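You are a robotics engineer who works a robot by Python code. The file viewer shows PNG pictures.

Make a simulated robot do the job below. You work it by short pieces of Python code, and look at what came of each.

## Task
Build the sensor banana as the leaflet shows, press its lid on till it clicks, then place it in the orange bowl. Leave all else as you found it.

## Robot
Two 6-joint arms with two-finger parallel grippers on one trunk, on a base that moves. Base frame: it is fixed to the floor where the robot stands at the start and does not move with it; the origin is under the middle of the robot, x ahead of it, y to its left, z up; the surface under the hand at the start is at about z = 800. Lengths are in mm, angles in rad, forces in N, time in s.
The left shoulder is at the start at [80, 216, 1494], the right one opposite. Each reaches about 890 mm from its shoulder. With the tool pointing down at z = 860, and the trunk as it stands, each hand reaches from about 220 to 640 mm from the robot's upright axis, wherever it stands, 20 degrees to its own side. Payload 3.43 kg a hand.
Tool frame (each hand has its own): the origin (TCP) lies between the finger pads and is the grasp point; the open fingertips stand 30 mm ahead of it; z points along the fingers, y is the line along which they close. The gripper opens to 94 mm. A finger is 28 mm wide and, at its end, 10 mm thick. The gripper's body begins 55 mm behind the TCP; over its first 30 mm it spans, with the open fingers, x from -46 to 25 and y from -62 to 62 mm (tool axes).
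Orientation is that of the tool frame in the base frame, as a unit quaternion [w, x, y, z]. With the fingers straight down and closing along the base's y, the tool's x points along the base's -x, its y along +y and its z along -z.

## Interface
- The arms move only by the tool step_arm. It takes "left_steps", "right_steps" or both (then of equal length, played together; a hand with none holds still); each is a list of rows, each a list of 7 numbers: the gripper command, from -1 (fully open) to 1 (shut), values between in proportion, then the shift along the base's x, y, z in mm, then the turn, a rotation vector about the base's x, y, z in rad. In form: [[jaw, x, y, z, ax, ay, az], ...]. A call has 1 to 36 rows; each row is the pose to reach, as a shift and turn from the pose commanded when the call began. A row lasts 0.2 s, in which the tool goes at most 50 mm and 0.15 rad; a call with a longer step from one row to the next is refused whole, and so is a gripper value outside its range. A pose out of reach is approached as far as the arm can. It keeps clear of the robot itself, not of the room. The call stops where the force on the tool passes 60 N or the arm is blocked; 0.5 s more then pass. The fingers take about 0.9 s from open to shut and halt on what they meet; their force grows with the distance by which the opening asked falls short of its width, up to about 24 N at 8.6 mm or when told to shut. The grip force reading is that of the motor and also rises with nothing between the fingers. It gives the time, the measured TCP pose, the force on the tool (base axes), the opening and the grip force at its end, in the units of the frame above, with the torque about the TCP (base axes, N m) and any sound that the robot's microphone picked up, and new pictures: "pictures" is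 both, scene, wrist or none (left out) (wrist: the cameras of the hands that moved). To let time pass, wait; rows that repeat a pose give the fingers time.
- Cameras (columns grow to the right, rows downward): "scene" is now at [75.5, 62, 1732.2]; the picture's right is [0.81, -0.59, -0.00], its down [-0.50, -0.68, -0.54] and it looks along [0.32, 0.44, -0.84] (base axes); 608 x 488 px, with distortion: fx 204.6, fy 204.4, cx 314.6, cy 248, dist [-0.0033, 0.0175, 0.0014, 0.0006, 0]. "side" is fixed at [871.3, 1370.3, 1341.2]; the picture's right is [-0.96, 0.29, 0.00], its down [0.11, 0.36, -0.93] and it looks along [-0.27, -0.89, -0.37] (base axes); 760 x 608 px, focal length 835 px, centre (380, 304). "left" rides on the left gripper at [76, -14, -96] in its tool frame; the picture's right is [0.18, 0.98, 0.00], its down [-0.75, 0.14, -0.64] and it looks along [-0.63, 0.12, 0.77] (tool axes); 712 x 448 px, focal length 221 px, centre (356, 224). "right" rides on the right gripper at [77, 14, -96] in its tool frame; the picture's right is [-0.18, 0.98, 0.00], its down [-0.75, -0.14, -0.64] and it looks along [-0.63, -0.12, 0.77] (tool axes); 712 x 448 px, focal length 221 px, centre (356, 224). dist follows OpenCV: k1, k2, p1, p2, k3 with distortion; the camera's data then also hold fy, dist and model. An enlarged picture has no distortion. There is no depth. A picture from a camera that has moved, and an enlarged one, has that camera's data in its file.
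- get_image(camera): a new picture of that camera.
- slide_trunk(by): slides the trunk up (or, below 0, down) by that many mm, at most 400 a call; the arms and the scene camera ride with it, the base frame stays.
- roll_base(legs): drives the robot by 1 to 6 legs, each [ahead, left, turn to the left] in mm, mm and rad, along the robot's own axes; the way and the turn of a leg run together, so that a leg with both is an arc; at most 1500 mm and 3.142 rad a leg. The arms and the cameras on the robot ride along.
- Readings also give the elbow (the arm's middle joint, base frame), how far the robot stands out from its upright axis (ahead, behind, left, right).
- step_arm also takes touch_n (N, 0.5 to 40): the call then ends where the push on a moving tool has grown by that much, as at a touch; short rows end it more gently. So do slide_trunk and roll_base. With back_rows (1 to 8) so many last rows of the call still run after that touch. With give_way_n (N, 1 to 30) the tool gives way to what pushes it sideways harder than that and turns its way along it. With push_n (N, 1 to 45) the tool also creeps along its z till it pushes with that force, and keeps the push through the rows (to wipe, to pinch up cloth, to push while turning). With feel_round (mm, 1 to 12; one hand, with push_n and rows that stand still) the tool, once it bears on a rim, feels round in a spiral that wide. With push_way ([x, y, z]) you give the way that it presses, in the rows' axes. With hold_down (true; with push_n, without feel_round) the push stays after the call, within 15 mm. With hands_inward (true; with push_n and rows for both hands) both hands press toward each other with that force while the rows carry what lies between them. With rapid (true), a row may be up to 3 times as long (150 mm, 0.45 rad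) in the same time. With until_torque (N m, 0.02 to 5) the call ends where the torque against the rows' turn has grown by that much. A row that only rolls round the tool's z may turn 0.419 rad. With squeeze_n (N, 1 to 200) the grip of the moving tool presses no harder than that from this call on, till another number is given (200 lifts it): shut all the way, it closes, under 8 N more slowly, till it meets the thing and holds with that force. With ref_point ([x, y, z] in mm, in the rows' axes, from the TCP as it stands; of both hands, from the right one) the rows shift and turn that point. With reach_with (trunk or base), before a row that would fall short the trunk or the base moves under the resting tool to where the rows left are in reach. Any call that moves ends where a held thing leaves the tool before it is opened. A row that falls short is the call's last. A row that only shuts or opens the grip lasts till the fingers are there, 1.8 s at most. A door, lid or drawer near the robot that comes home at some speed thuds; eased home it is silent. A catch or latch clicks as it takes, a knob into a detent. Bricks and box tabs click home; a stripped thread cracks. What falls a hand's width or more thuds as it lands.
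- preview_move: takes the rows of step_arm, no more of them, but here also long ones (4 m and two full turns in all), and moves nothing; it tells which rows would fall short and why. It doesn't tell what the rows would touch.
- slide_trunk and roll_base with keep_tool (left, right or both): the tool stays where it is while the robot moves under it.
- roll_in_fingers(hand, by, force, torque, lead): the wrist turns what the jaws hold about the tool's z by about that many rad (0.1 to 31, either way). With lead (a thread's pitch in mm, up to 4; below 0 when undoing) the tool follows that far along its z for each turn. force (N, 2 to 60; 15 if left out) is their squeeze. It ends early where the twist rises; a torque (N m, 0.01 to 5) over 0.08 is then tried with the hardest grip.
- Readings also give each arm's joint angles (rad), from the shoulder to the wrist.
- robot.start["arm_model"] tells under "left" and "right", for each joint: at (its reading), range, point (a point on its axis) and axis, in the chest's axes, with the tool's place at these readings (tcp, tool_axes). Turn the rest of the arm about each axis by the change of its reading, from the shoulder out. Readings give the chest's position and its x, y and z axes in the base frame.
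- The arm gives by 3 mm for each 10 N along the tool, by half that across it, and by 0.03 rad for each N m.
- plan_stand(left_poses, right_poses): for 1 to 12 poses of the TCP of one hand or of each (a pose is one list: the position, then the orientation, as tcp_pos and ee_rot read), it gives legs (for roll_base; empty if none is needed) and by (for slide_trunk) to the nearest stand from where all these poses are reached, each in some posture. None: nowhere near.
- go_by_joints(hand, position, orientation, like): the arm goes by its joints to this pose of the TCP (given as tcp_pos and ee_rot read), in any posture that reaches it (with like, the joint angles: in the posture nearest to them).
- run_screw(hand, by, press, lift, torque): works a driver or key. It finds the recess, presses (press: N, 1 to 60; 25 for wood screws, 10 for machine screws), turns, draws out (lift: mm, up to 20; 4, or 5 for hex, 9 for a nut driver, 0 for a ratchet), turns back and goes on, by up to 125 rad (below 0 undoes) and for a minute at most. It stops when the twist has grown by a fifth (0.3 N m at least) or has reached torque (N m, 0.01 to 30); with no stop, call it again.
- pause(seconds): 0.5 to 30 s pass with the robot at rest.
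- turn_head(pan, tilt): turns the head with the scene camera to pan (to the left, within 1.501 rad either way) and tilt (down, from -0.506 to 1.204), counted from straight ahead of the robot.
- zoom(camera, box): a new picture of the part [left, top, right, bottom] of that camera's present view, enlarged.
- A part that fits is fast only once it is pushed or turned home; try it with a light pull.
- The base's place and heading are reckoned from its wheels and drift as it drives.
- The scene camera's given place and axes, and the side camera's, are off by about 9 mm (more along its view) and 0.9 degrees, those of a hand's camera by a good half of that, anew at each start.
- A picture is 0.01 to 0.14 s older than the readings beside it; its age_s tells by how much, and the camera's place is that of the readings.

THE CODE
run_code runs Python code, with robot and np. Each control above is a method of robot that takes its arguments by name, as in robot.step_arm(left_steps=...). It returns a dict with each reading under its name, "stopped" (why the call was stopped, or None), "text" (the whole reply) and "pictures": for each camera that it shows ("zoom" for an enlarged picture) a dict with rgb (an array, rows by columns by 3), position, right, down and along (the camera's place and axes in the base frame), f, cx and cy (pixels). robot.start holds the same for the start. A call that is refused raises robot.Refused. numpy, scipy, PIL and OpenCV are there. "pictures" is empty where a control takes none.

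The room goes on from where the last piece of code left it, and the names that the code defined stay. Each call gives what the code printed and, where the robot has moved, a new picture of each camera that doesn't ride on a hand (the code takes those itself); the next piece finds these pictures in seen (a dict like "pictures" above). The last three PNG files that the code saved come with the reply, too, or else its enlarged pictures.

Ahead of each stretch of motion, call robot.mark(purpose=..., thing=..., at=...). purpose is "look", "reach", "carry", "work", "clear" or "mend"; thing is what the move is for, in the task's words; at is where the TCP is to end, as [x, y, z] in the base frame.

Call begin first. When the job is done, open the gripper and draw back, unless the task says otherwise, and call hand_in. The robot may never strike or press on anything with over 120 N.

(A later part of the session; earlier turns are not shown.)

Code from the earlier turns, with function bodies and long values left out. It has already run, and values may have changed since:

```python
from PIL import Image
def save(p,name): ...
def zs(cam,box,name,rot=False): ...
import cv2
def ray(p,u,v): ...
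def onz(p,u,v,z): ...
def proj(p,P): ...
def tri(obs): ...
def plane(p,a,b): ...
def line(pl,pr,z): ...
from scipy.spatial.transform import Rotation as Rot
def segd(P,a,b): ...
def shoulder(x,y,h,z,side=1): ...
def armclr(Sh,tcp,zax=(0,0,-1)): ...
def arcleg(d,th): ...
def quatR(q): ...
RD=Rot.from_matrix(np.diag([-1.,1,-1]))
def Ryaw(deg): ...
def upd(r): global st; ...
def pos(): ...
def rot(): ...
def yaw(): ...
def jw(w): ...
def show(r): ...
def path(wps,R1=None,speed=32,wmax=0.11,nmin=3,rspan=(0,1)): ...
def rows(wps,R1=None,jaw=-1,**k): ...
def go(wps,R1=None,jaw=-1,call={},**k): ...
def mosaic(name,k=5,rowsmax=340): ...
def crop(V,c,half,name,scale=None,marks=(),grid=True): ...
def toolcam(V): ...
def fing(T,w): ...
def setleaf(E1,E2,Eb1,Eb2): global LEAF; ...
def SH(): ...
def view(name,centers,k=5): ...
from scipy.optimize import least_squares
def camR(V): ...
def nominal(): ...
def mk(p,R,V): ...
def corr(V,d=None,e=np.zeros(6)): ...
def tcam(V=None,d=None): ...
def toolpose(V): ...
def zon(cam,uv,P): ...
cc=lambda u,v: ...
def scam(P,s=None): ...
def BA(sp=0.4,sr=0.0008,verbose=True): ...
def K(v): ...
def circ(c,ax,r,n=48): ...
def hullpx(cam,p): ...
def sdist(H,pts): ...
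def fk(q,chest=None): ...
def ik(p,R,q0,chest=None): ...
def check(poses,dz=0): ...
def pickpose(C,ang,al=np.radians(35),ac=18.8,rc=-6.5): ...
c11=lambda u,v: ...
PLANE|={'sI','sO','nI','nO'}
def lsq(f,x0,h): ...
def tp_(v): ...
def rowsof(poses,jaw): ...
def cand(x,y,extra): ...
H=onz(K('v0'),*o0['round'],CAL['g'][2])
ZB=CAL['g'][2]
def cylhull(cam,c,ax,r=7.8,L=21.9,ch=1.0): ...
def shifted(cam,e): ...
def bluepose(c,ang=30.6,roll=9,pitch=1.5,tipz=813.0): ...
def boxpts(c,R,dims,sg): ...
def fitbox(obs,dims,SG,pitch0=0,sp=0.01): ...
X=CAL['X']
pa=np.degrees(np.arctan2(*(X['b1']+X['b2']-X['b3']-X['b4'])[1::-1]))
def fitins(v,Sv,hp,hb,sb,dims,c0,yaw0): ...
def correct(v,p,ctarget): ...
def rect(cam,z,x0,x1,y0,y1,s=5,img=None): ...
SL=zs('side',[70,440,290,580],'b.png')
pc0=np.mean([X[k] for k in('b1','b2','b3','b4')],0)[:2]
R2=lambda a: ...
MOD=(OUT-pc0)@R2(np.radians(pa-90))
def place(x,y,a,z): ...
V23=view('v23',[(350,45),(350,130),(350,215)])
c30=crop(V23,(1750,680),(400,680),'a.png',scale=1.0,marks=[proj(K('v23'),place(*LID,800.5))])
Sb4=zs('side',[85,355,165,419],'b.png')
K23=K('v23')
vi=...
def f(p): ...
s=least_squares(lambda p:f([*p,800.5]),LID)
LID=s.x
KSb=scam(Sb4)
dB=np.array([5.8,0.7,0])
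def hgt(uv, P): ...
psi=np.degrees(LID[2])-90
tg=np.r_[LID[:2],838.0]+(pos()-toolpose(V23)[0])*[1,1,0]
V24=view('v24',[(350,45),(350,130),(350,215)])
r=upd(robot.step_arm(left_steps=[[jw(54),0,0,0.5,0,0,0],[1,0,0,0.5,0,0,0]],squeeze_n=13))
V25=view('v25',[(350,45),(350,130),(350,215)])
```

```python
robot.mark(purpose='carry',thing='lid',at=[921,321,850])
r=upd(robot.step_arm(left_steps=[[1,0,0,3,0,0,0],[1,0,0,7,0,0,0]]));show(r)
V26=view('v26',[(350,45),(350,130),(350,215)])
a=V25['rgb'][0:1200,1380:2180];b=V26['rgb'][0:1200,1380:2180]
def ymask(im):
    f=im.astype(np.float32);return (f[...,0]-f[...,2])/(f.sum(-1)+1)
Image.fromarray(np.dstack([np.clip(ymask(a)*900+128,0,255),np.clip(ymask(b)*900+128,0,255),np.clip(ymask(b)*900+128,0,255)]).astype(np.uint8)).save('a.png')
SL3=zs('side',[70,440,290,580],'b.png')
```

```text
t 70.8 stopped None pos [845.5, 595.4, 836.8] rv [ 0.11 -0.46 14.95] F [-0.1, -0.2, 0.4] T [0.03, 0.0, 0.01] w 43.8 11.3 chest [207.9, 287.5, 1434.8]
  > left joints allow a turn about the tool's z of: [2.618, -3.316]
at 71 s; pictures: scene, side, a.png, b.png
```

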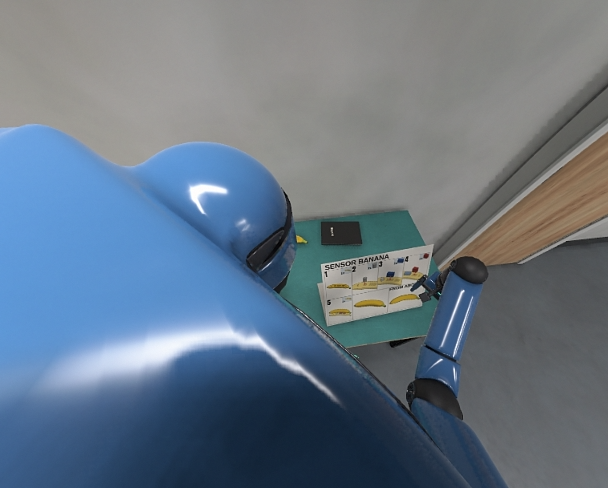

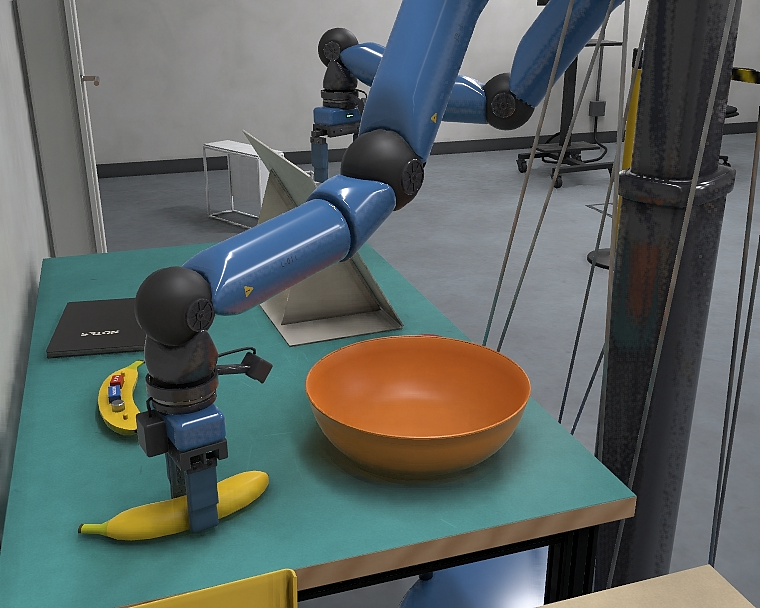

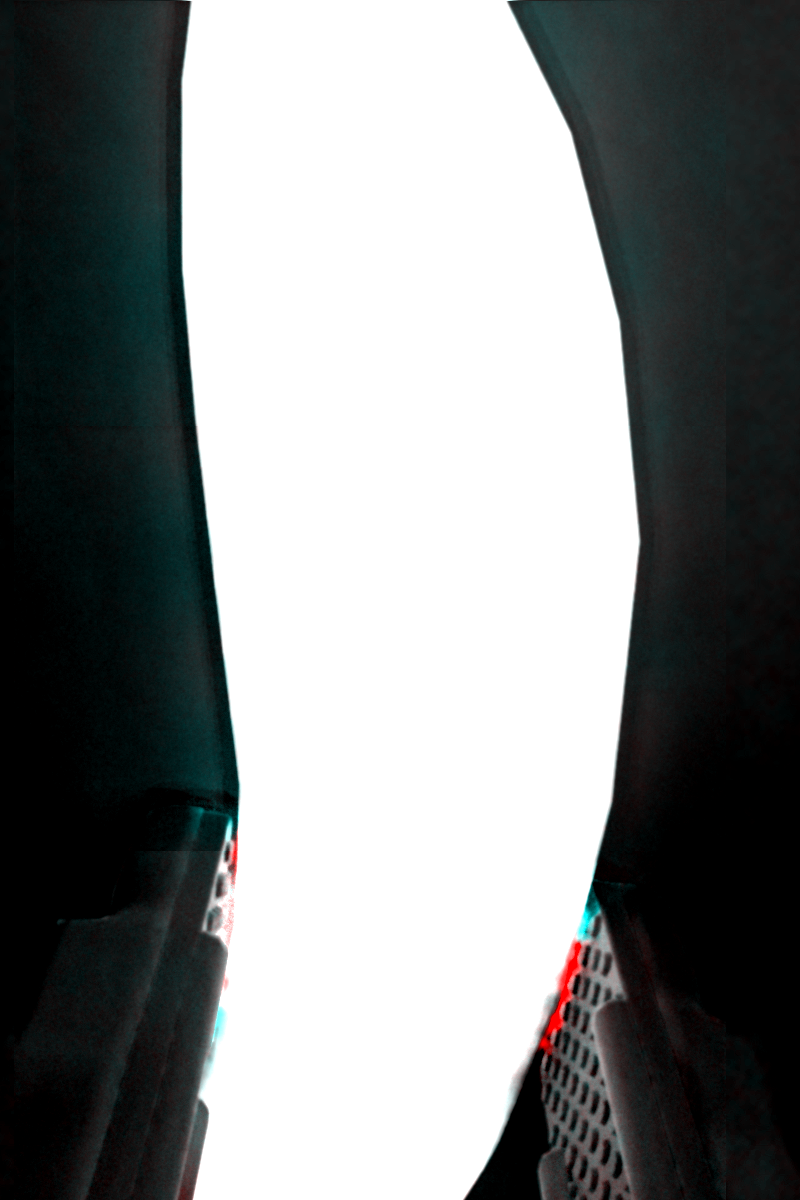

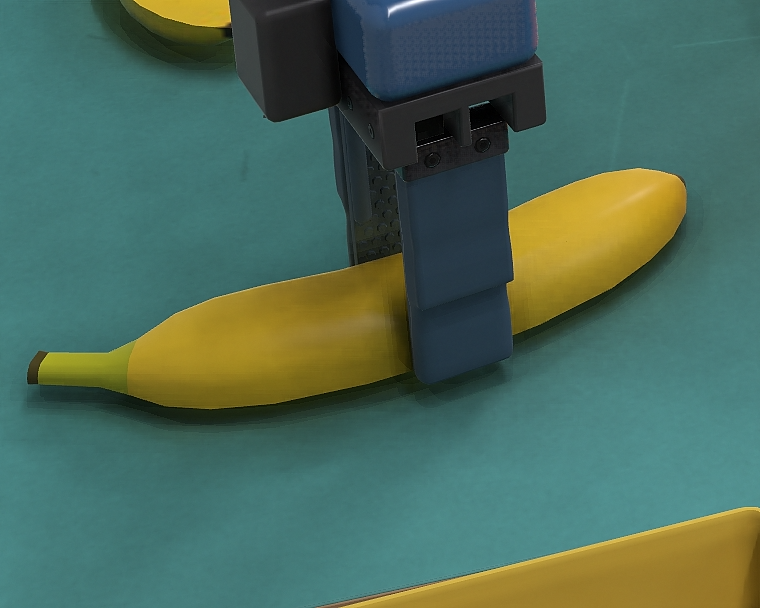

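```python
secs=[((126,117),(90,140)),((194,147),(87,208)),((246,193),(92,270)),((286,250),(105,338)),((323,329),(119,398)),((353,462),(141,492)),((364,597),(148,597)),((357,730),(140,702)),((330,861),(119,805)),((294,942),(109,855)),((254,997),(104,930)),((200,1038),(109,990)),((158,1069),(106,1033)),((101,1141),(56,1105)),((94,1156),(48,1118))]
SEC=np.array([[((np.array([865+u/5,440-v/5])-pc0)@R2(np.radians(pa-90))) for u,v in s_] for s_ in secs])
def lidrings(k=1.0,grow=0,n=17):
    t=np.linspace(0,np.pi,n);c=SEC.mean(1);h=(SEC[:,0]-SEC[:,1])/2;r=np.linalg.norm(h,axis=1);h=h*((r+grow)/r)[:,None]
    return np.concatenate([c[:,None]+h[:,None]*np.cos(t)[None,:,None],(k*r[:,None]*np.sin(t)[None])[...,None]],-1)
def sildist(cam,c,R,pts,k=1.0,grow=0):
    G=lidrings(k,grow);q=proj(cam,c+R.apply(G.reshape(-1,3))).reshape(len(G),-1,2);D=[]
    for i in range(len(G)-1):
        P=q[i:i+2].reshape(-1,2);Hh=P[cv2.convexHull(P.astype(np.float32),returnPoints=False)[:,0]];D.append(sdist(Hh,pts))
    return np.max(D,0)
def edgepts(im,box,thr=0.05,step=25,excl=None):
    x0,y0,x1,y1=box;m=(cv2.GaussianBlur(ymask(im[y0:y1,x0:x1]),(0,0),0.8)>thr).astype(np.uint8)
    c=max(cv2.findContours(m,cv2.RETR_EXTERNAL,cv2.CHAIN_APPROX_NONE)[0],key=cv2.contourArea)[:,0].astype(float)
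    ok=(c[:,0]>2)&(c[:,1]>2)&(c[:,0]<x1-x0-3)&(c[:,1]<y1-y0-3);return (c[ok]+[x0+.5,y0+.5])[::step]
e25=edgepts(V25['rgb'],(1400,0,2150,800),0.1);e23=edgepts(V23['rgb'],(1500,170,2050,1120),0.1,40);eS=edgepts(SL['rgb'],(135,150,680,450),0.08,25)
KSL=scam(SL);K25=K('v25')
def f(p):
    R=Rot.from_euler('z',p[2]);c=np.array([p[0],p[1],800.3])
    return np.r_[sildist(shifted(K23,p[5:8]),c,R,e23,p[3],p[4])/1,sildist(KSL,c,R,eS,p[3],p[4])/1,p[5:8]/0.8,p[4]/0.3,np.ravel([proj(shifted(K23,p[5:8]),place(*p[:3],800.3)[i])-c30(*vi[i]) for i in(0,26)])/1.5]
s=lsq(f,np.r_[LID,1,0,0,0,0],[.05,.05,.001,.01,.05,.05,.05,.05]);print(s.x,np.degrees(s.x[2]),np.sqrt(np.mean(s.fun**2)));KK,GR=s.x[3:5]
tp25,tR25=toolpose(V25)
def f2(p): return np.r_[sildist(K25,np.array([p[0],p[1],p[3]]),Rot.from_euler('z',p[2]),e25,KK,GR),(p[3]-(tp25[2]-30.5))/0.7]
s2=lsq(f2,np.r_[LID,800],[.05,.05,.001,.05]);print(s2.x,np.degrees(s2.x[2]),np.sqrt(np.mean(s2.fun**2)),tp25)
Lc=tR25.inv().apply(s2.x[[0,1,3]]-tp25);LR=tR25.inv()*Rot.from_euler('z',s2.x[2]);print(Lc,(tR25*RD.inv()).as_rotvec(degrees=True))
bobs=[(Sb4,k,uv) for k,uv in dict(r3=(378,251),b1=(232,462),r2=(347,322),b3=(343,347),nI=(495,112),sO=(506,43)).items()]
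BM={k:(X[k][:2]-pc0)@R2(np.radians(pa-90)) for k in PLANE}
s3=least_squares(lambda p:np.ravel([proj(scam(S_),np.r_[BM[k]@R2(p[2]).T+p[:2],ZB])-uv for S_,k,uv in bobs]),[921,321,0]);BASE=s3.x;print(BASE,np.degrees(BASE[2]),s3.fun)
```

```text
[846.44 593.96   1.84   1.01  -0.13   0.86  -1.73  -1.25] 105.57254132584826 0.8799874764870833
[846.49 595.85   1.84 803.5 ] 105.31266733304103 0.7487404182240004 [846.54 595.13 831.12]
[-0.07  0.69 27.63] [ 0.06 -0.15 15.14]
[921.34 320.97   0.01] 0.4352671004954317 [-0.13 -1.49 -1.61  1.21  1.21  0.51  1.01 -0.24  0.62 -0.76 -1.09  0.6 ]
at 71 s; pictures: none, as the robot has not moved
```

```python
Lc=np.array([-0.1,0.5,29.7])
Rl=Rot.from_euler('z',BASE[2])*LR.inv();Pl=np.r_[BASE[:2],ZB]-Rl.apply(Lc);print(Pl,(Rl*RD.inv()).as_rotvec(degrees=True))
wps=[(850,570,856),(872,440,870),Pl+[-14,3,16]]
rw=rows(wps,Rl,1,speed=30,wmax=0.135,rspan=(0.02,0.95));pv=robot.preview_move(left_steps=rw)['text'];print(pv,len(rw))
if 'every row' in pv:
    go(wps,Rl,jaw=1,speed=30,wmax=0.135,rspan=(0.02,0.95))
    V27=view('v27',[(375,45),(375,130),(375,215)])
    c33=crop(V27,(1850,600),(400,600),'a.png',scale=1.0,marks=[proj(K('v27'),place(*BASE,ZB))])
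    S27=zs('side',[70,345,190,441],'b.png')
```

```text
[920.82 321.15 849.37] [ -0.1   -0.15 -89.74]
every row is in reach 19
t 75.0 stopped None pos [906.9, 323.9, 865.8] rv [  0.    -0.13 -89.51] F [0.2, -0.5, 0.1] T [-0.01, -0.02, -0.02] w 43.8 11.6 chest [208.1, 287.2, 1434.8]
  > left joints allow a turn about the tool's z of: [1.396, -4.538]
a.png origin 1450 0 scale 1.0
at 75 s; pictures: scene, side, a.png, b.png
```

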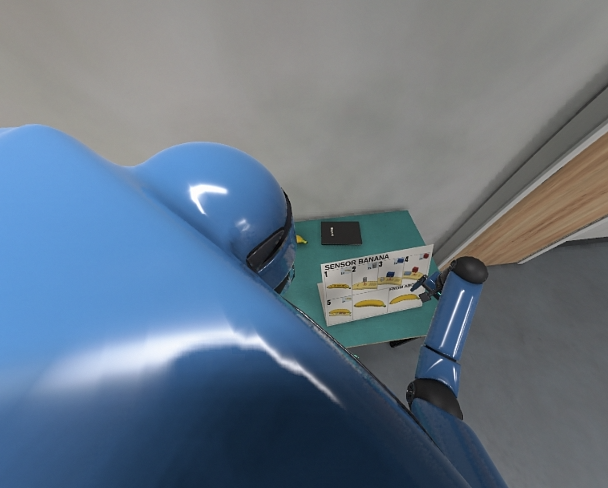

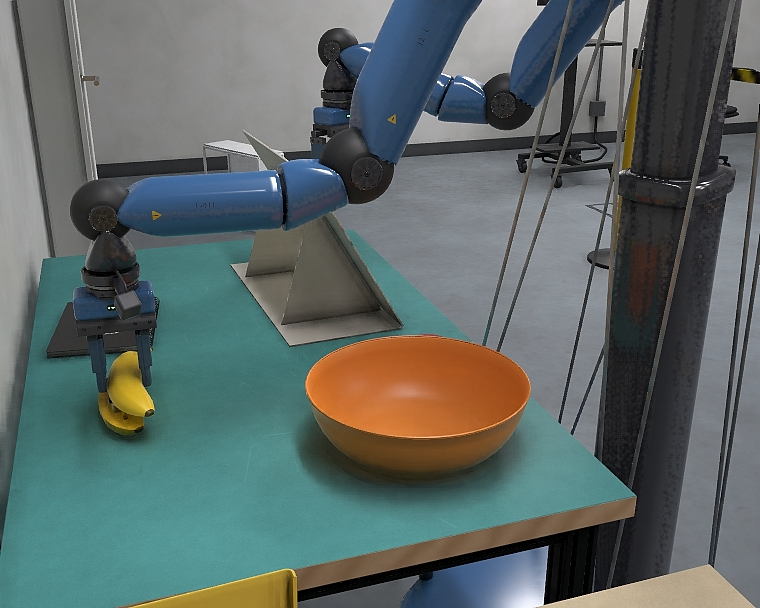

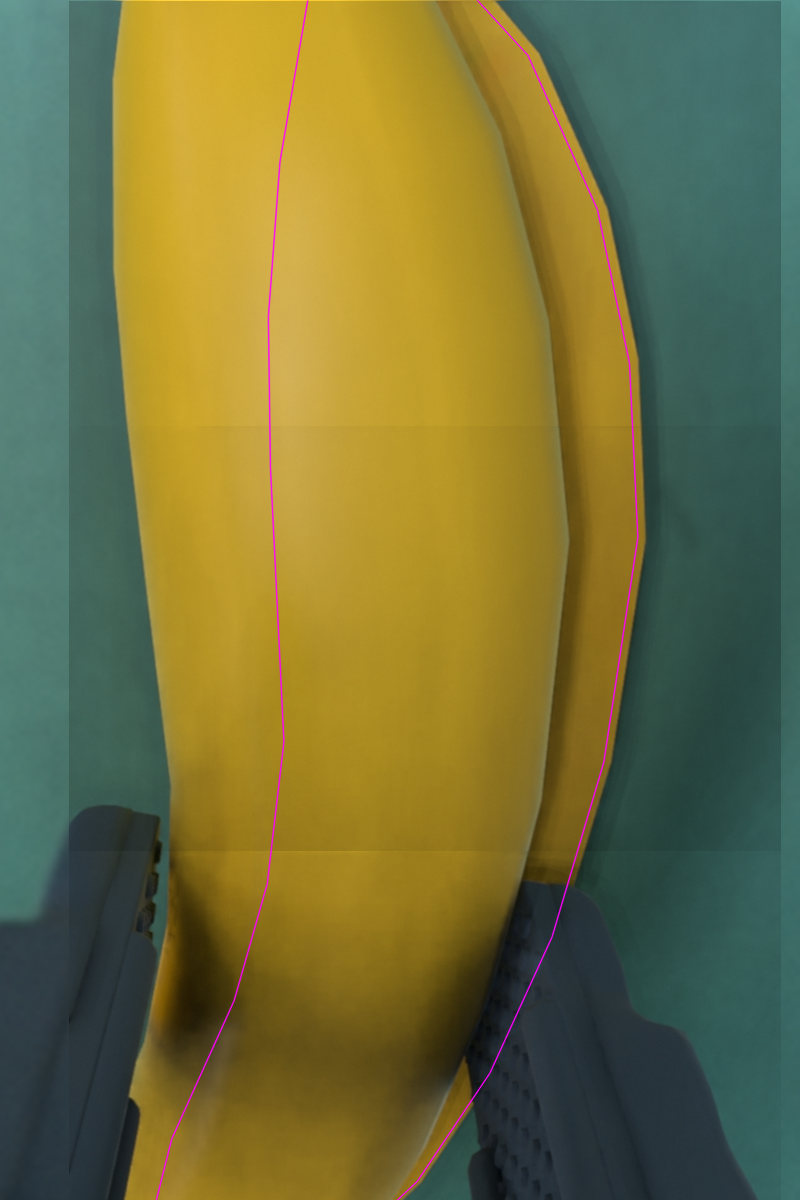

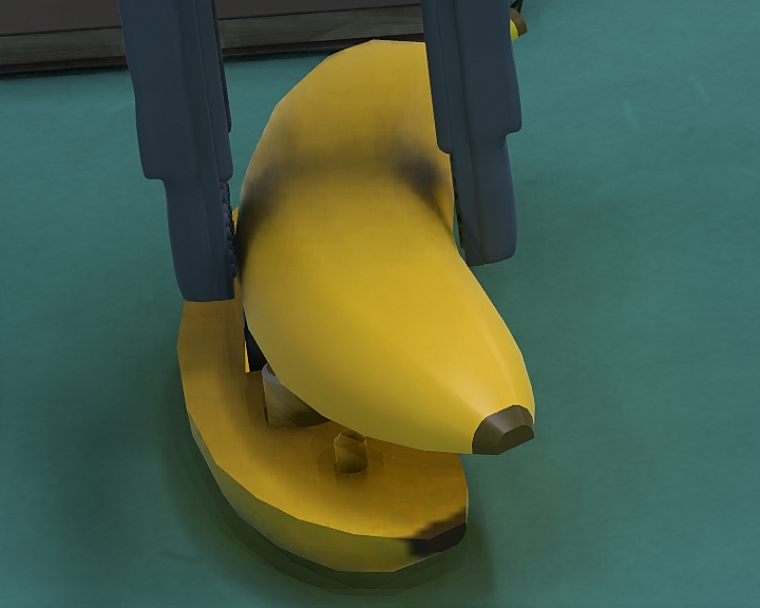

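```python
K27=K('v27');KS27=scam(S27)
bv={1:c33(538,51),2:c33(607,208),3:c33(638,357),4:c33(646,541),5:c33(611,763)}
eh=edgepts(V27['rgb'],(1520,0,1700,790),0.1,25);eh=eh[eh[:,0]<1640]
eh=np.vstack([eh]+[c33(*u) for u in[(437,5),(468,68),(500,130),(524,225),(548,320),(559,430),(569,541),(556,670),(541,802)]])
S27b=zs('side',[110,385,170,433],'b.png')
tp27,tR27=toolpose(V27)
es=edgepts(S27['rgb'],(455,260,560,400),0.08,12);es=np.vstack([es,edgepts(S27['rgb'],(250,30,420,170),0.08,14)])
c34=crop(S27,(380,304),(380,304),'a.png',scale=1.6,marks=[e_ for e_ in es]+[proj(KS27,place(*BASE,ZB))])
print(len(eh),len(es))
```

```text
a.png origin 0 0 scale 1.6
41 26
at 75 s; pictures: b.png, a.png
```

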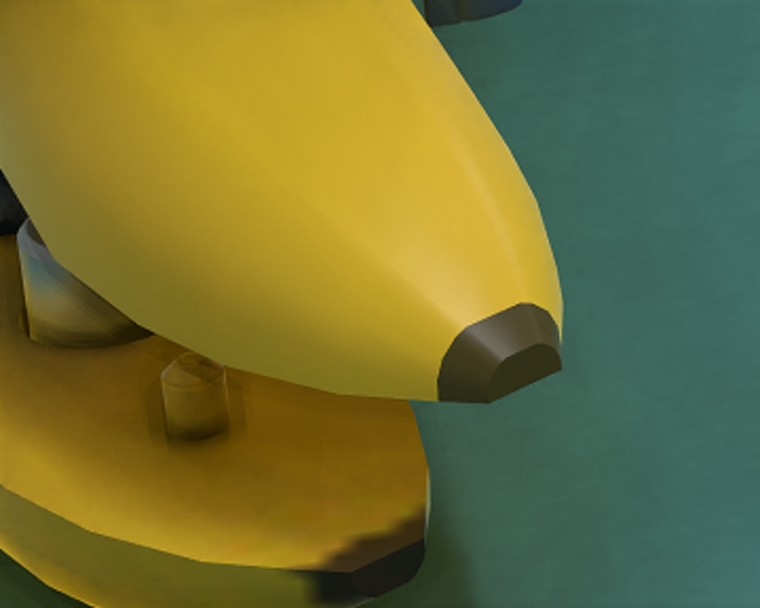

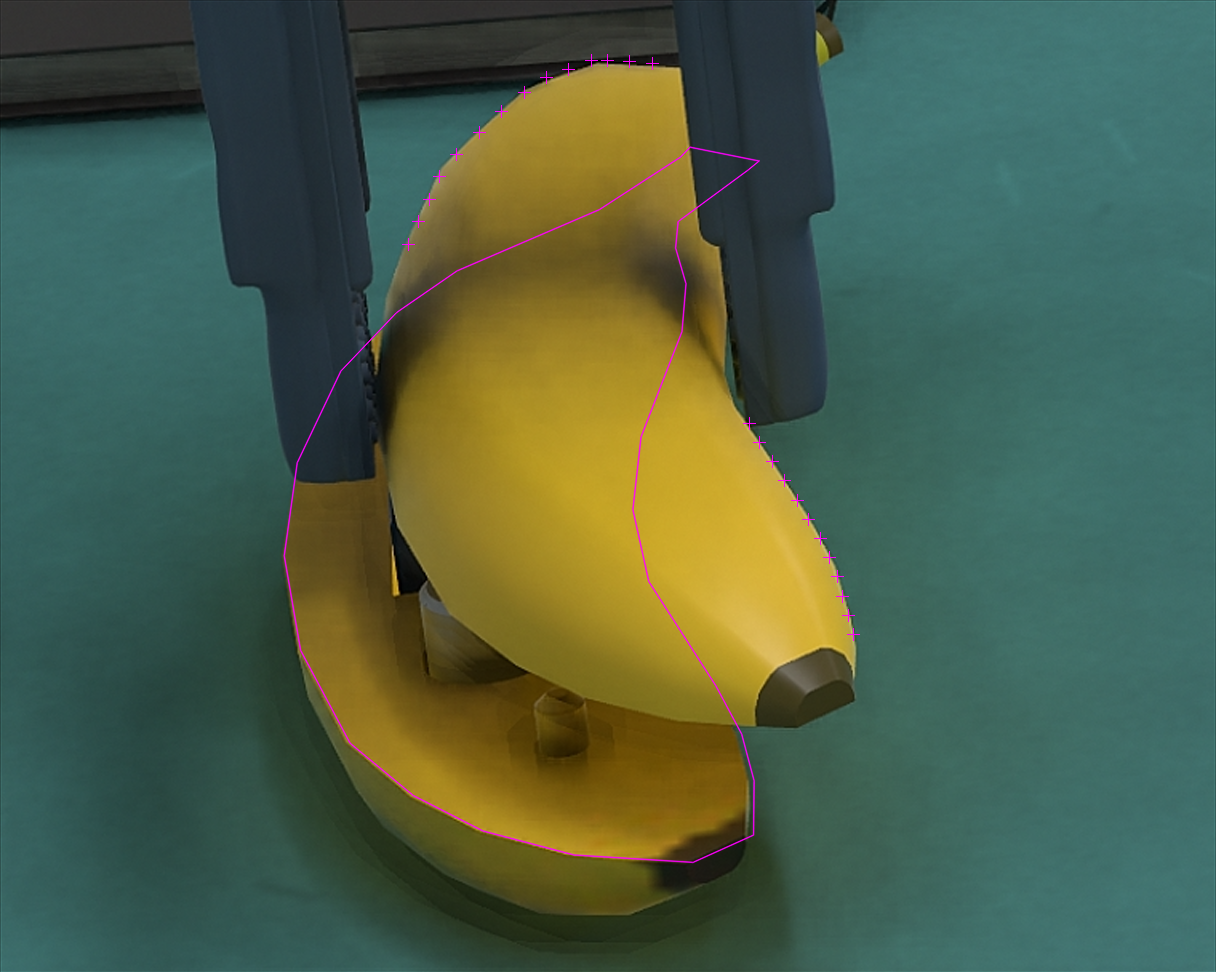

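```python
KS27b=scam(S27b)
tipM=[(onz(KS27b,*uv,ZB)[:2]-BASE[:2])@R2(BASE[2]) for uv in[(354,572),(426,538)]];print(tipM,MOD[[0,26]])
es2=es[es[:,1]>200]
def L3(c,R,m): return c+R.apply(np.r_[m,0])
Rexp=tR27*LR
def f(p):
    kh=shifted(K27,p[:3]);c=p[3:6];R=Rot.from_rotvec(p[6:9])*Rot.from_euler('z',BASE[2])
    return np.r_[p[:3]/0.8,(R*Rexp.inv()).as_rotvec()/0.004,(tR27.inv().apply(c-tp27-p[:3])[2]-29.5)/0.7,p[9]/0.3,
      np.ravel([(proj(kh,place(*BASE,ZB)[i])-uv)/[1.2,3] for i,uv in bv.items()]),sildist(kh,c,R,eh,1.0,p[9])/2,
      np.ravel([proj(KS27b,L3(c,R,m))-uv for m,uv in zip(tipM,[(490,403),(562,368)])])/1.5,(proj(KS27,L3(c,R,BM['sI']))-c34(843,50))/1.5,sildist(KS27,c,R,es2,1.0,p[9])/3]
s=lsq(f,np.r_[0,0,0,tp27+tR27.apply(Lc),0,0,0,0],[.05]*6+[.001]*3+[.05]);p=s.x;sd=np.sqrt(np.diag(np.linalg.inv(s.jac.T@s.jac)))
print(p[:6],np.degrees(p[6:9]),p[9],'sd',sd[:6],np.degrees(sd[6:9]));print(s.fun)
print('in tool',tR27.inv().apply(p[3:6]-tp27-p[:3]))
d,rv=correct('v27',p,np.r_[BASE[:2],ZB+12.5]);print(d,np.degrees(rv))
```

```text
[array([-24.11,  96.41]), array([-31.04,  91.85])] [[-24.63  96.46]
 [-31.9   91.97]]
[ -0.65  -0.35  -1.09 907.84 322.97 836.48] [ 0.19 -0.12  0.41] 0.27883806964745544 sd [0.07 0.11 0.3  0.11 0.18 0.23] [0.1  0.22 0.07]
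[-0.82 -0.44 -1.36  0.08 -0.25  0.32  0.36  0.93 -0.39  0.07  0.01 -0.32  0.53  1.8   0.22 -1.12 -0.    0.33  0.72  0.42  0.12 -0.18 -0.09 -0.11
 -0.12 -0.14 -0.16 -0.17 -0.19  0.04 -0.07  0.31  0.19  0.07 -0.05  0.33  0.22  0.19  0.12  0.05 -0.02 -0.09 -0.16 -0.25 -0.34 -0.43 -0.53 -0.62
 -0.21  0.1   0.35  0.22 -0.57  0.06 -0.05  0.1  -0.21 -0.73 -0.75 -0.51 -0.54 -1.1   0.76 -0.18 -0.41  1.08  0.92  1.03  0.73  0.5   0.28  0.34
  0.31  0.23  0.16 -0.01 -0.72]
in tool [-0.24  0.83 29.75]
[13.56 -1.9  -4.31] [-0.19  0.12 -0.41]
at 75 s; pictures: none, as the robot has not moved
```

```python
r=upd(robot.step_arm(left_steps=[[1,float(d[0]*t),float(d[1]*t),float(d[2]*u),*map(float,rv*t)] for t,u in((.35,.1),(.75,.35),(.95,.7),(1,1))]));show(r)
S28=zs('side',[100,395,160,443],'b.png');S28b=zs('side',[70,345,190,441],'c.png')
V28=view('v28',[(365,45),(365,130)])
KS28=scam(S28)
crop(S28,(380,304),(380,304),'b.png',scale=1.6,marks=[proj(KS28,L3(np.r_[BASE[:2],ZB+12.5],Rot.from_euler('z',BASE[2]),m)) for m in tipM+list(MOD[1:5])])
crop(V28,(1800,450),(400,450),'a.png',scale=1.0)
```

```text
t 76.1 stopped None pos [921.2, 322.0, 862.5] rv [  0.    -0.13 -90.  ] F [0.3, 0.3, -0.2] T [0.02, 0.0, 0.02] w 43.8 11.9 chest [207.9, 287.4, 1434.8]
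  > left joints allow a turn about the tool's z of: [1.396, -4.538]
b.png origin 0 0 scale 1.6
a.png origin 1400 0 scale 1.0
at 76 s; pictures: scene, side, c.png, b.png, a.png
```

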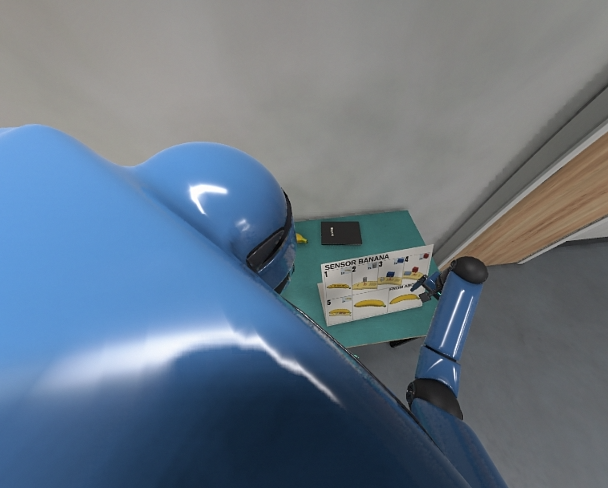

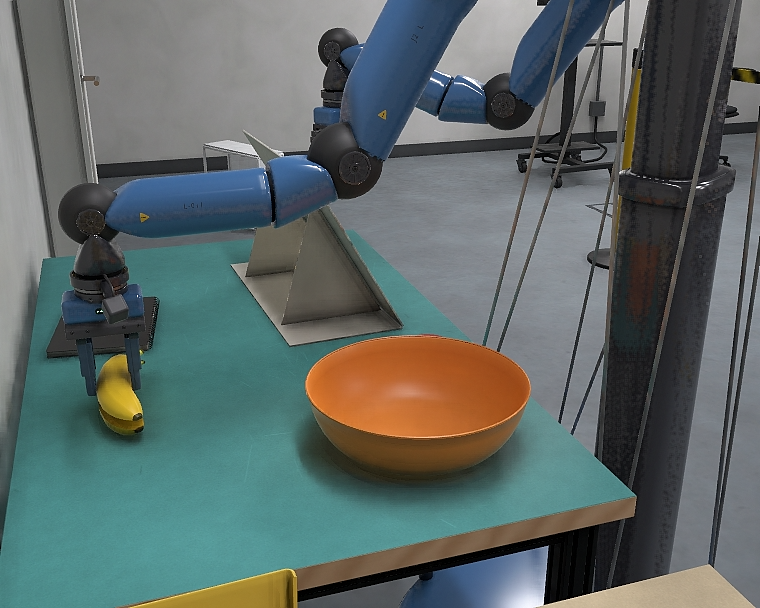

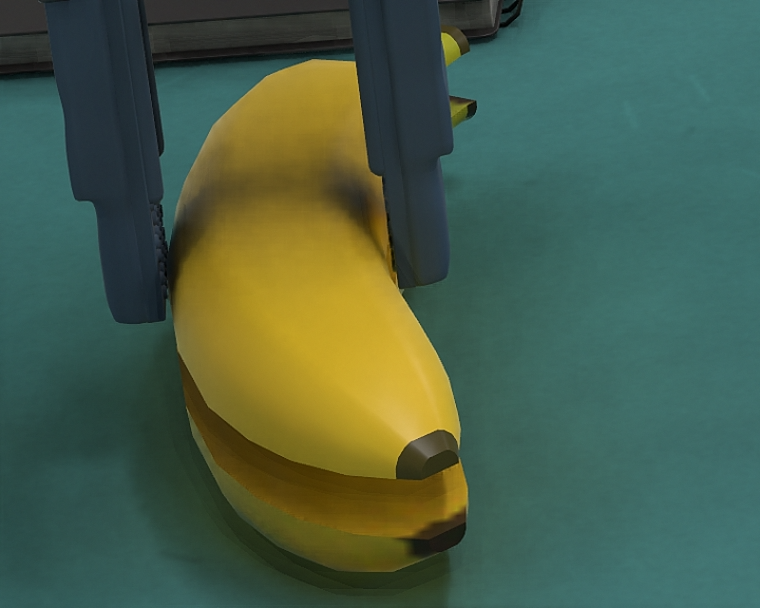

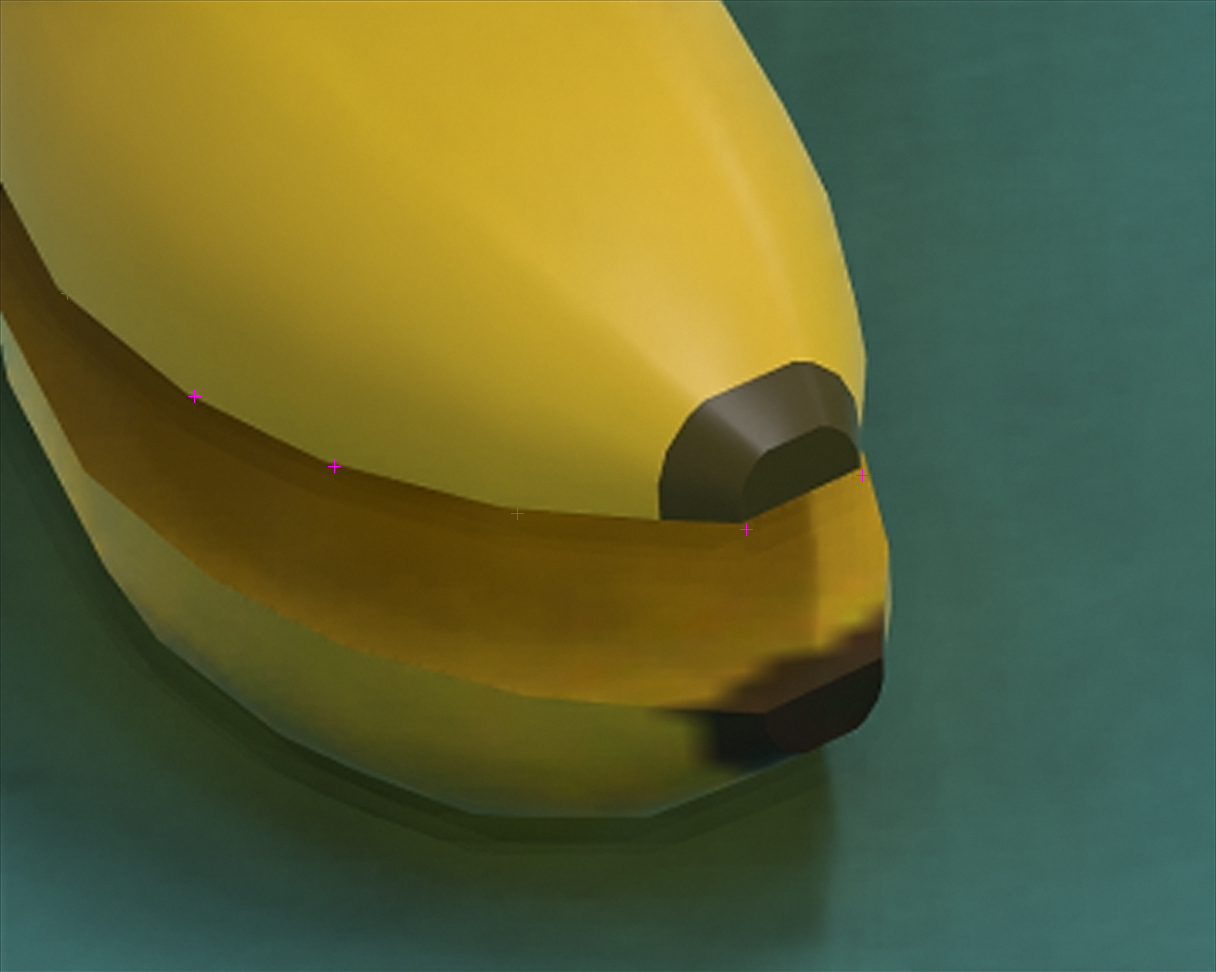

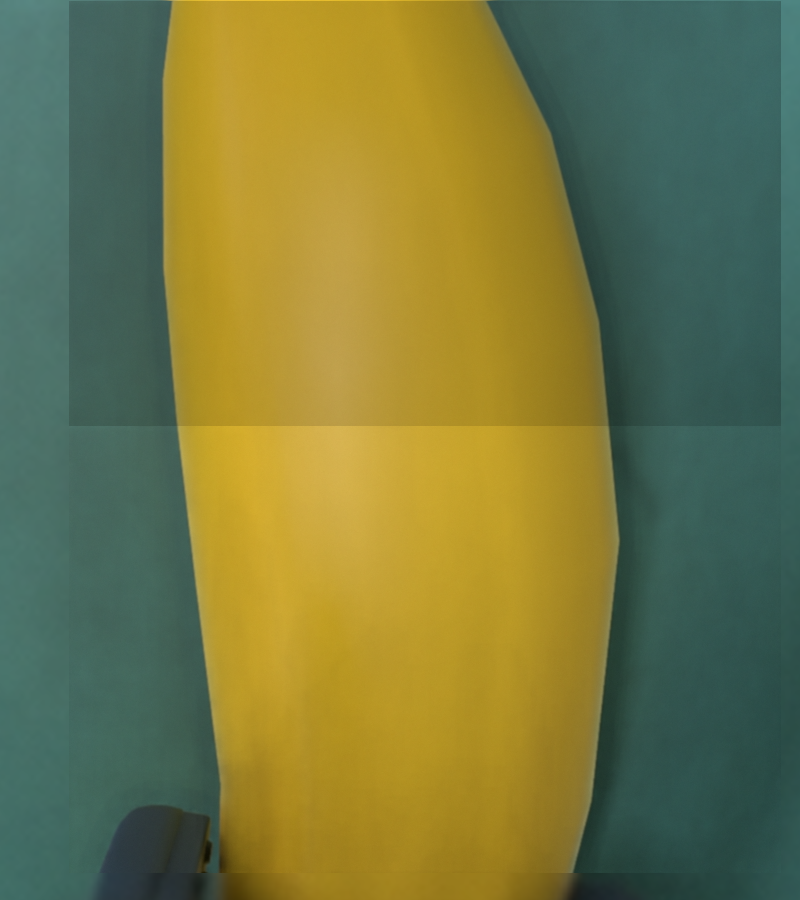

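```python
robot.mark(purpose='work',thing='lid',at=[921,322,849.5])
r=upd(robot.step_arm(left_steps=[[1,0,0,dz,0,0,0] for dz in(-2,-4,-6,-8,-10,-11.5,-13,-14)],touch_n=5));show(r)
S29=zs('side',[100,395,160,443],'b.png');S29b=zs('side',[70,345,190,441],'c.png')
```

```text
t 77.9 stopped None pos [921.7, 322.1, 852.0] rv [  0.    -0.38 -90.  ] F [-0.2, 0.0, 2.9] T [-0.05, 0.04, -0.02] w 43.8 11.3 chest [207.6, 288.5, 1436.0]
  > left joints allow a turn about the tool's z of: [1.396, -4.538]
at 78 s; pictures: scene, side, b.png, c.png
```

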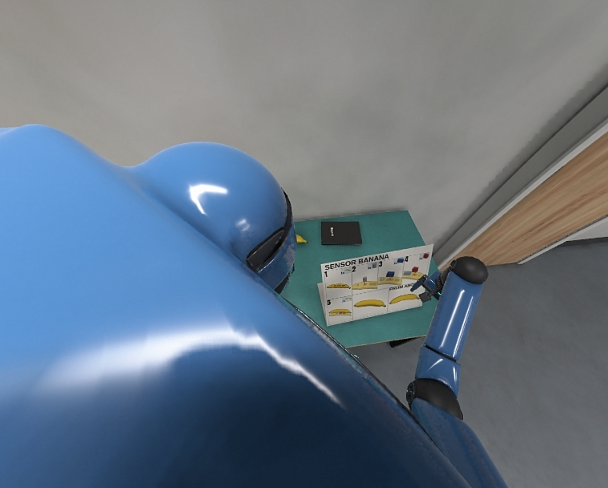

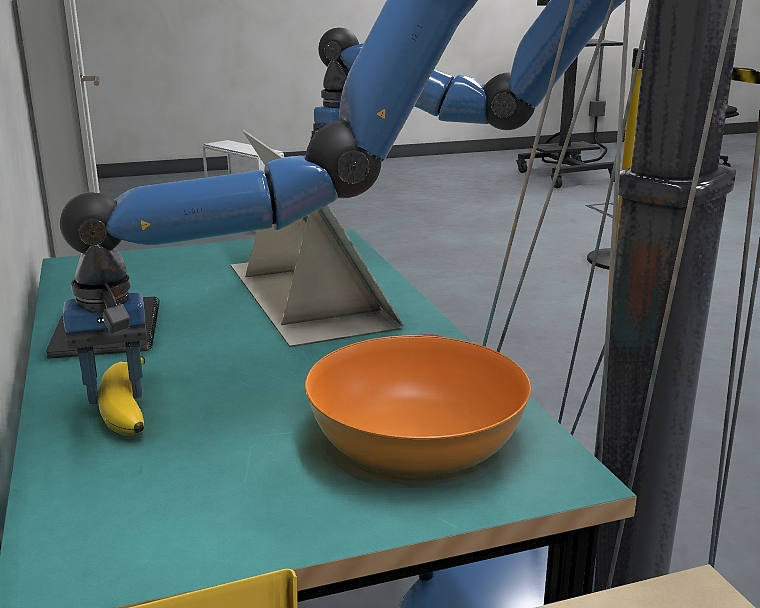

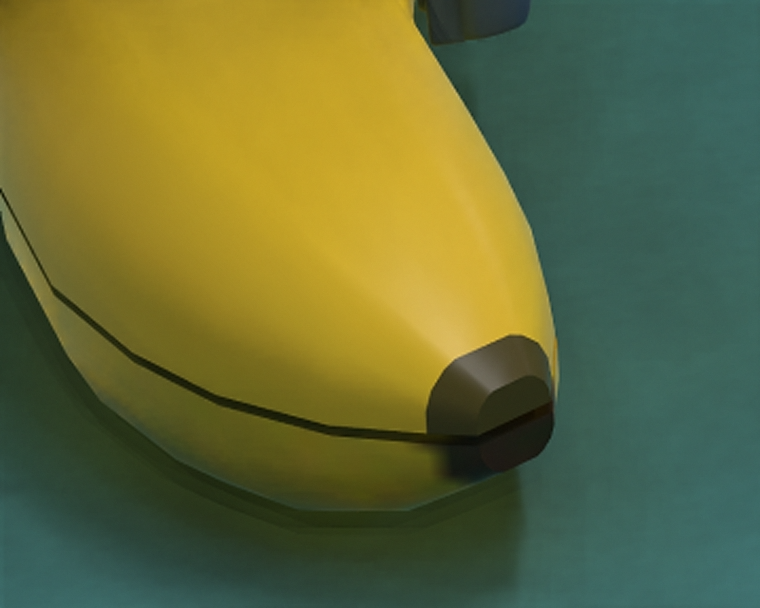

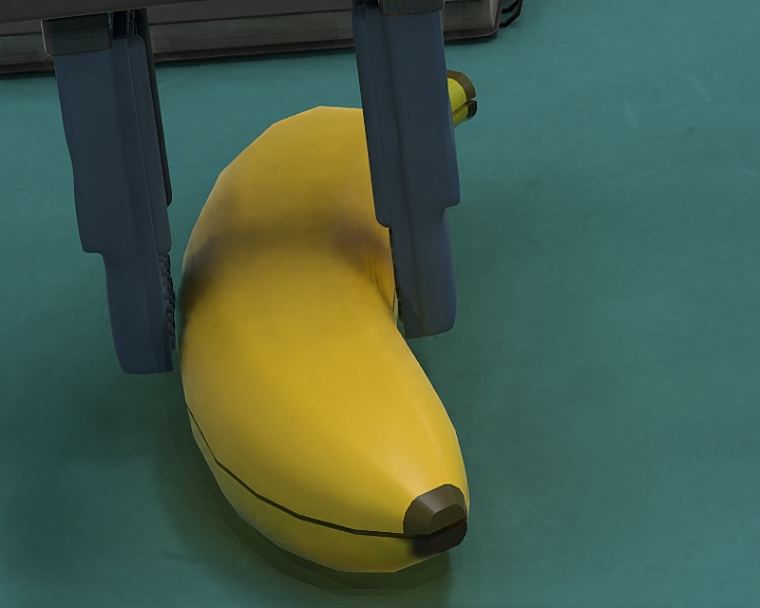

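```python
robot.mark(purpose='work',thing='lid',at=[921,322,850])
r=upd(robot.step_arm(left_steps=[[1,0,0,0,0,0,0]]*5,push_n=18,squeeze_n=200));print(r['text'])
S30=zs('side',[100,395,160,443],'b.png');S30b=zs('side',[70,345,190,441],'c.png')
```

```text
time: 79.2
left_tcp_pos: [920.1, 321.1, 849.4]
left_ee_rot: [0.001, 0.707, 0.707, -0.002]
left_force: [-2.2, 0.6, 16.3]
left_mean force: [-1.53, -0.11, 14.44]
left_ft_torque: [0.0, 0.13, 0.02]
left_gripper_width: 43.6
left_grip_force: 23.3
left_joint angles: [1.052, 0.396, 0.0, 1.096, 0.003, -1.492, -1.567]
left_elbow: [609.7, 327.1, 1117.2]
right_tcp_pos: [480.9, -168.2, 1006.0]
right_ee_rot: [0.001, 0.504, 0.864, 0.001]
right_force: [0.0, 1.3, 0.0]
right_mean force: [-0.15, -0.22, 0.04]
right_ft_torque: [0.01, -0.01, -0.02]
right_gripper_width: 94.4
right_grip_force: 0.1
right_joint angles: [-0.471, 0.471, 0.0, 1.473, 0.0, -1.943, 0.471]
right_elbow: [224.0, 0.9, 1130.1]
left joints allow a turn about the tool's z of: [1.396, -4.538]
trunk travel left (down, up): [-767.0, 73.0]
robot x, y, heading: [210.0, 286.5, -1.057]
stands out: [582.0, 352.0, 691.0, 362.0]
chest position: [206.7, 286.7, 1436.1]
chest axes: [[0.4925, -0.8703, 0.0008], [0.8703, 0.4925, 0.002], [-0.0021, -0.0003, 1.0]]
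head pan, tilt: [0.939, 0.998]
heard: snap
at 79 s; pictures: scene, side, b.png, c.png
```

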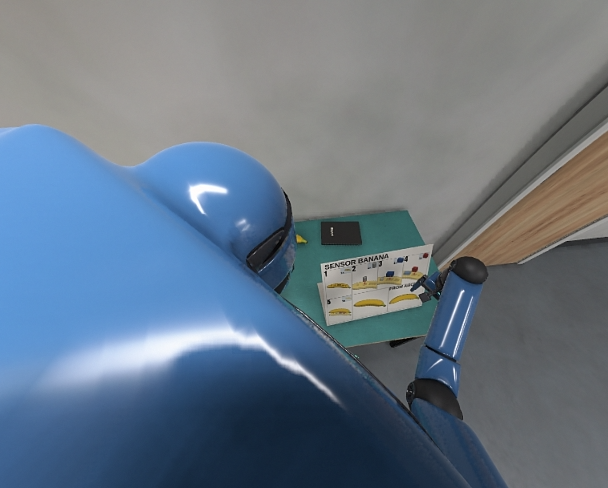

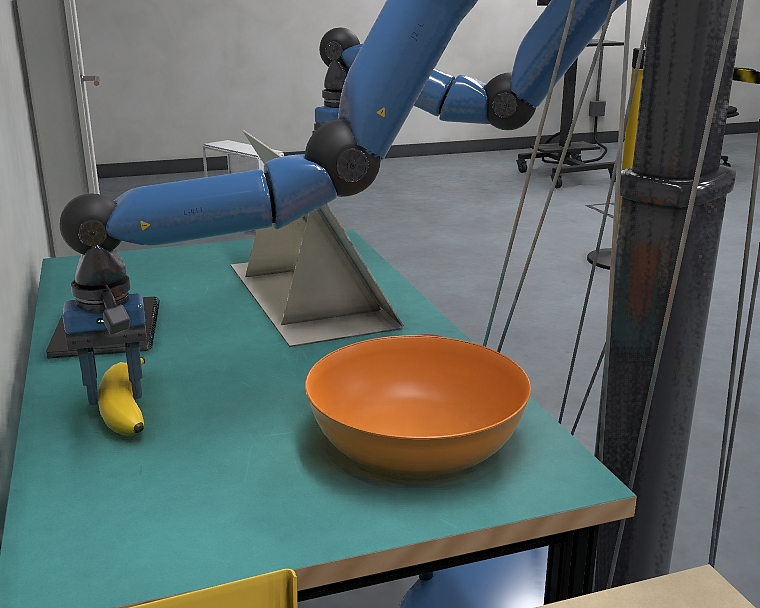

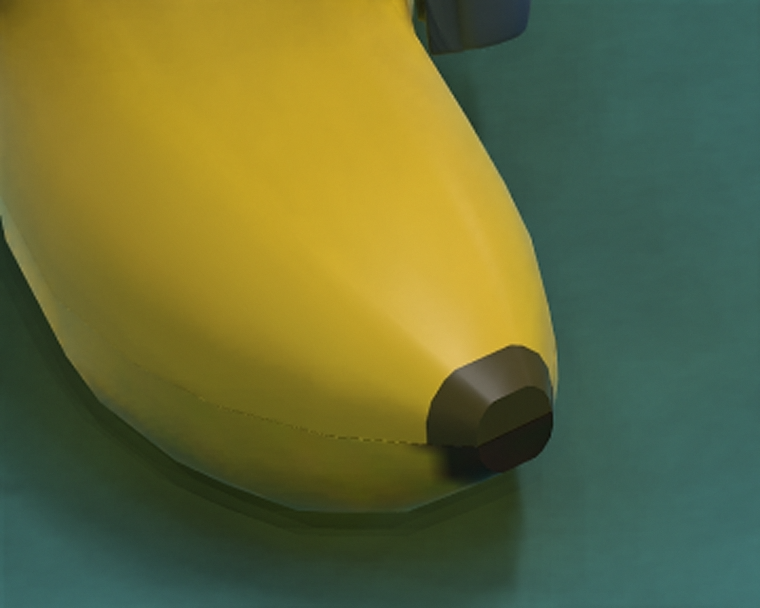

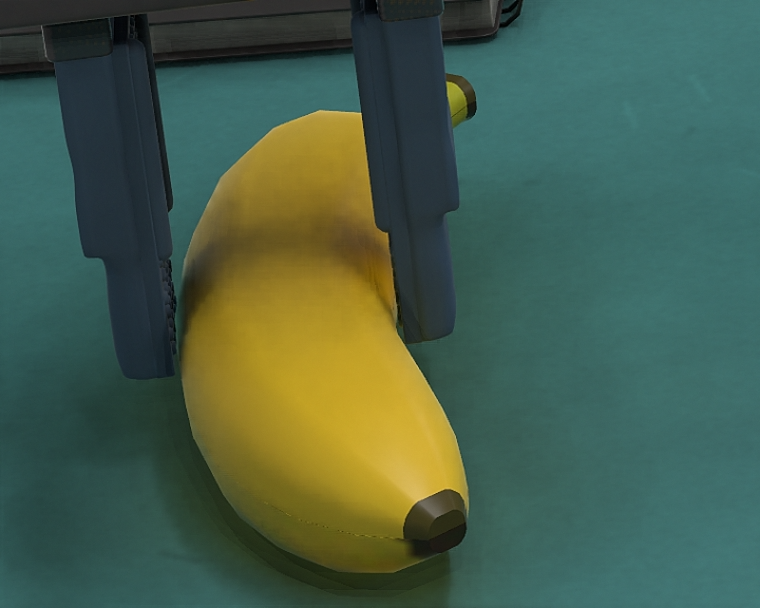

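```python
V30=view('v30',[(365,45),(365,130)])
robot.mark(purpose='work',thing='lid',at=[921,321,868])
r=upd(robot.step_arm(left_steps=[[1,0,0,dz,0,0,0] for dz in(5,11,18,24)],squeeze_n=18));show(r)
V31=view('v31',[(365,45),(365,130)])
ea=edgepts(V30['rgb'],(1480,0,2150,780),0.1,10);eb=edgepts(V31['rgb'],(1480,0,2150,780),0.1,1)
from scipy.spatial import cKDTree
print('edge shift px',np.percentile(cKDTree(eb).query(ea)[0],[50,90]))
S31=zs('side',[70,335,190,431],'a.png')
SB=zs('side',[295,310,545,510],'b.png')
```

```text
t 80.4 stopped None pos [920.4, 320.8, 865.7] rv [ -0.38   0.   -90.  ] F [0.5, 0.8, -0.5] T [-0.01, -0.01, -0.01] w 43.6 23.4 chest [208.1, 287.6, 1435.4]
  > left joints allow a turn about the tool's z of: [1.396, -4.538]
edge shift px [0. 1.]
at 80 s; pictures: scene, side, a.png, b.png
```

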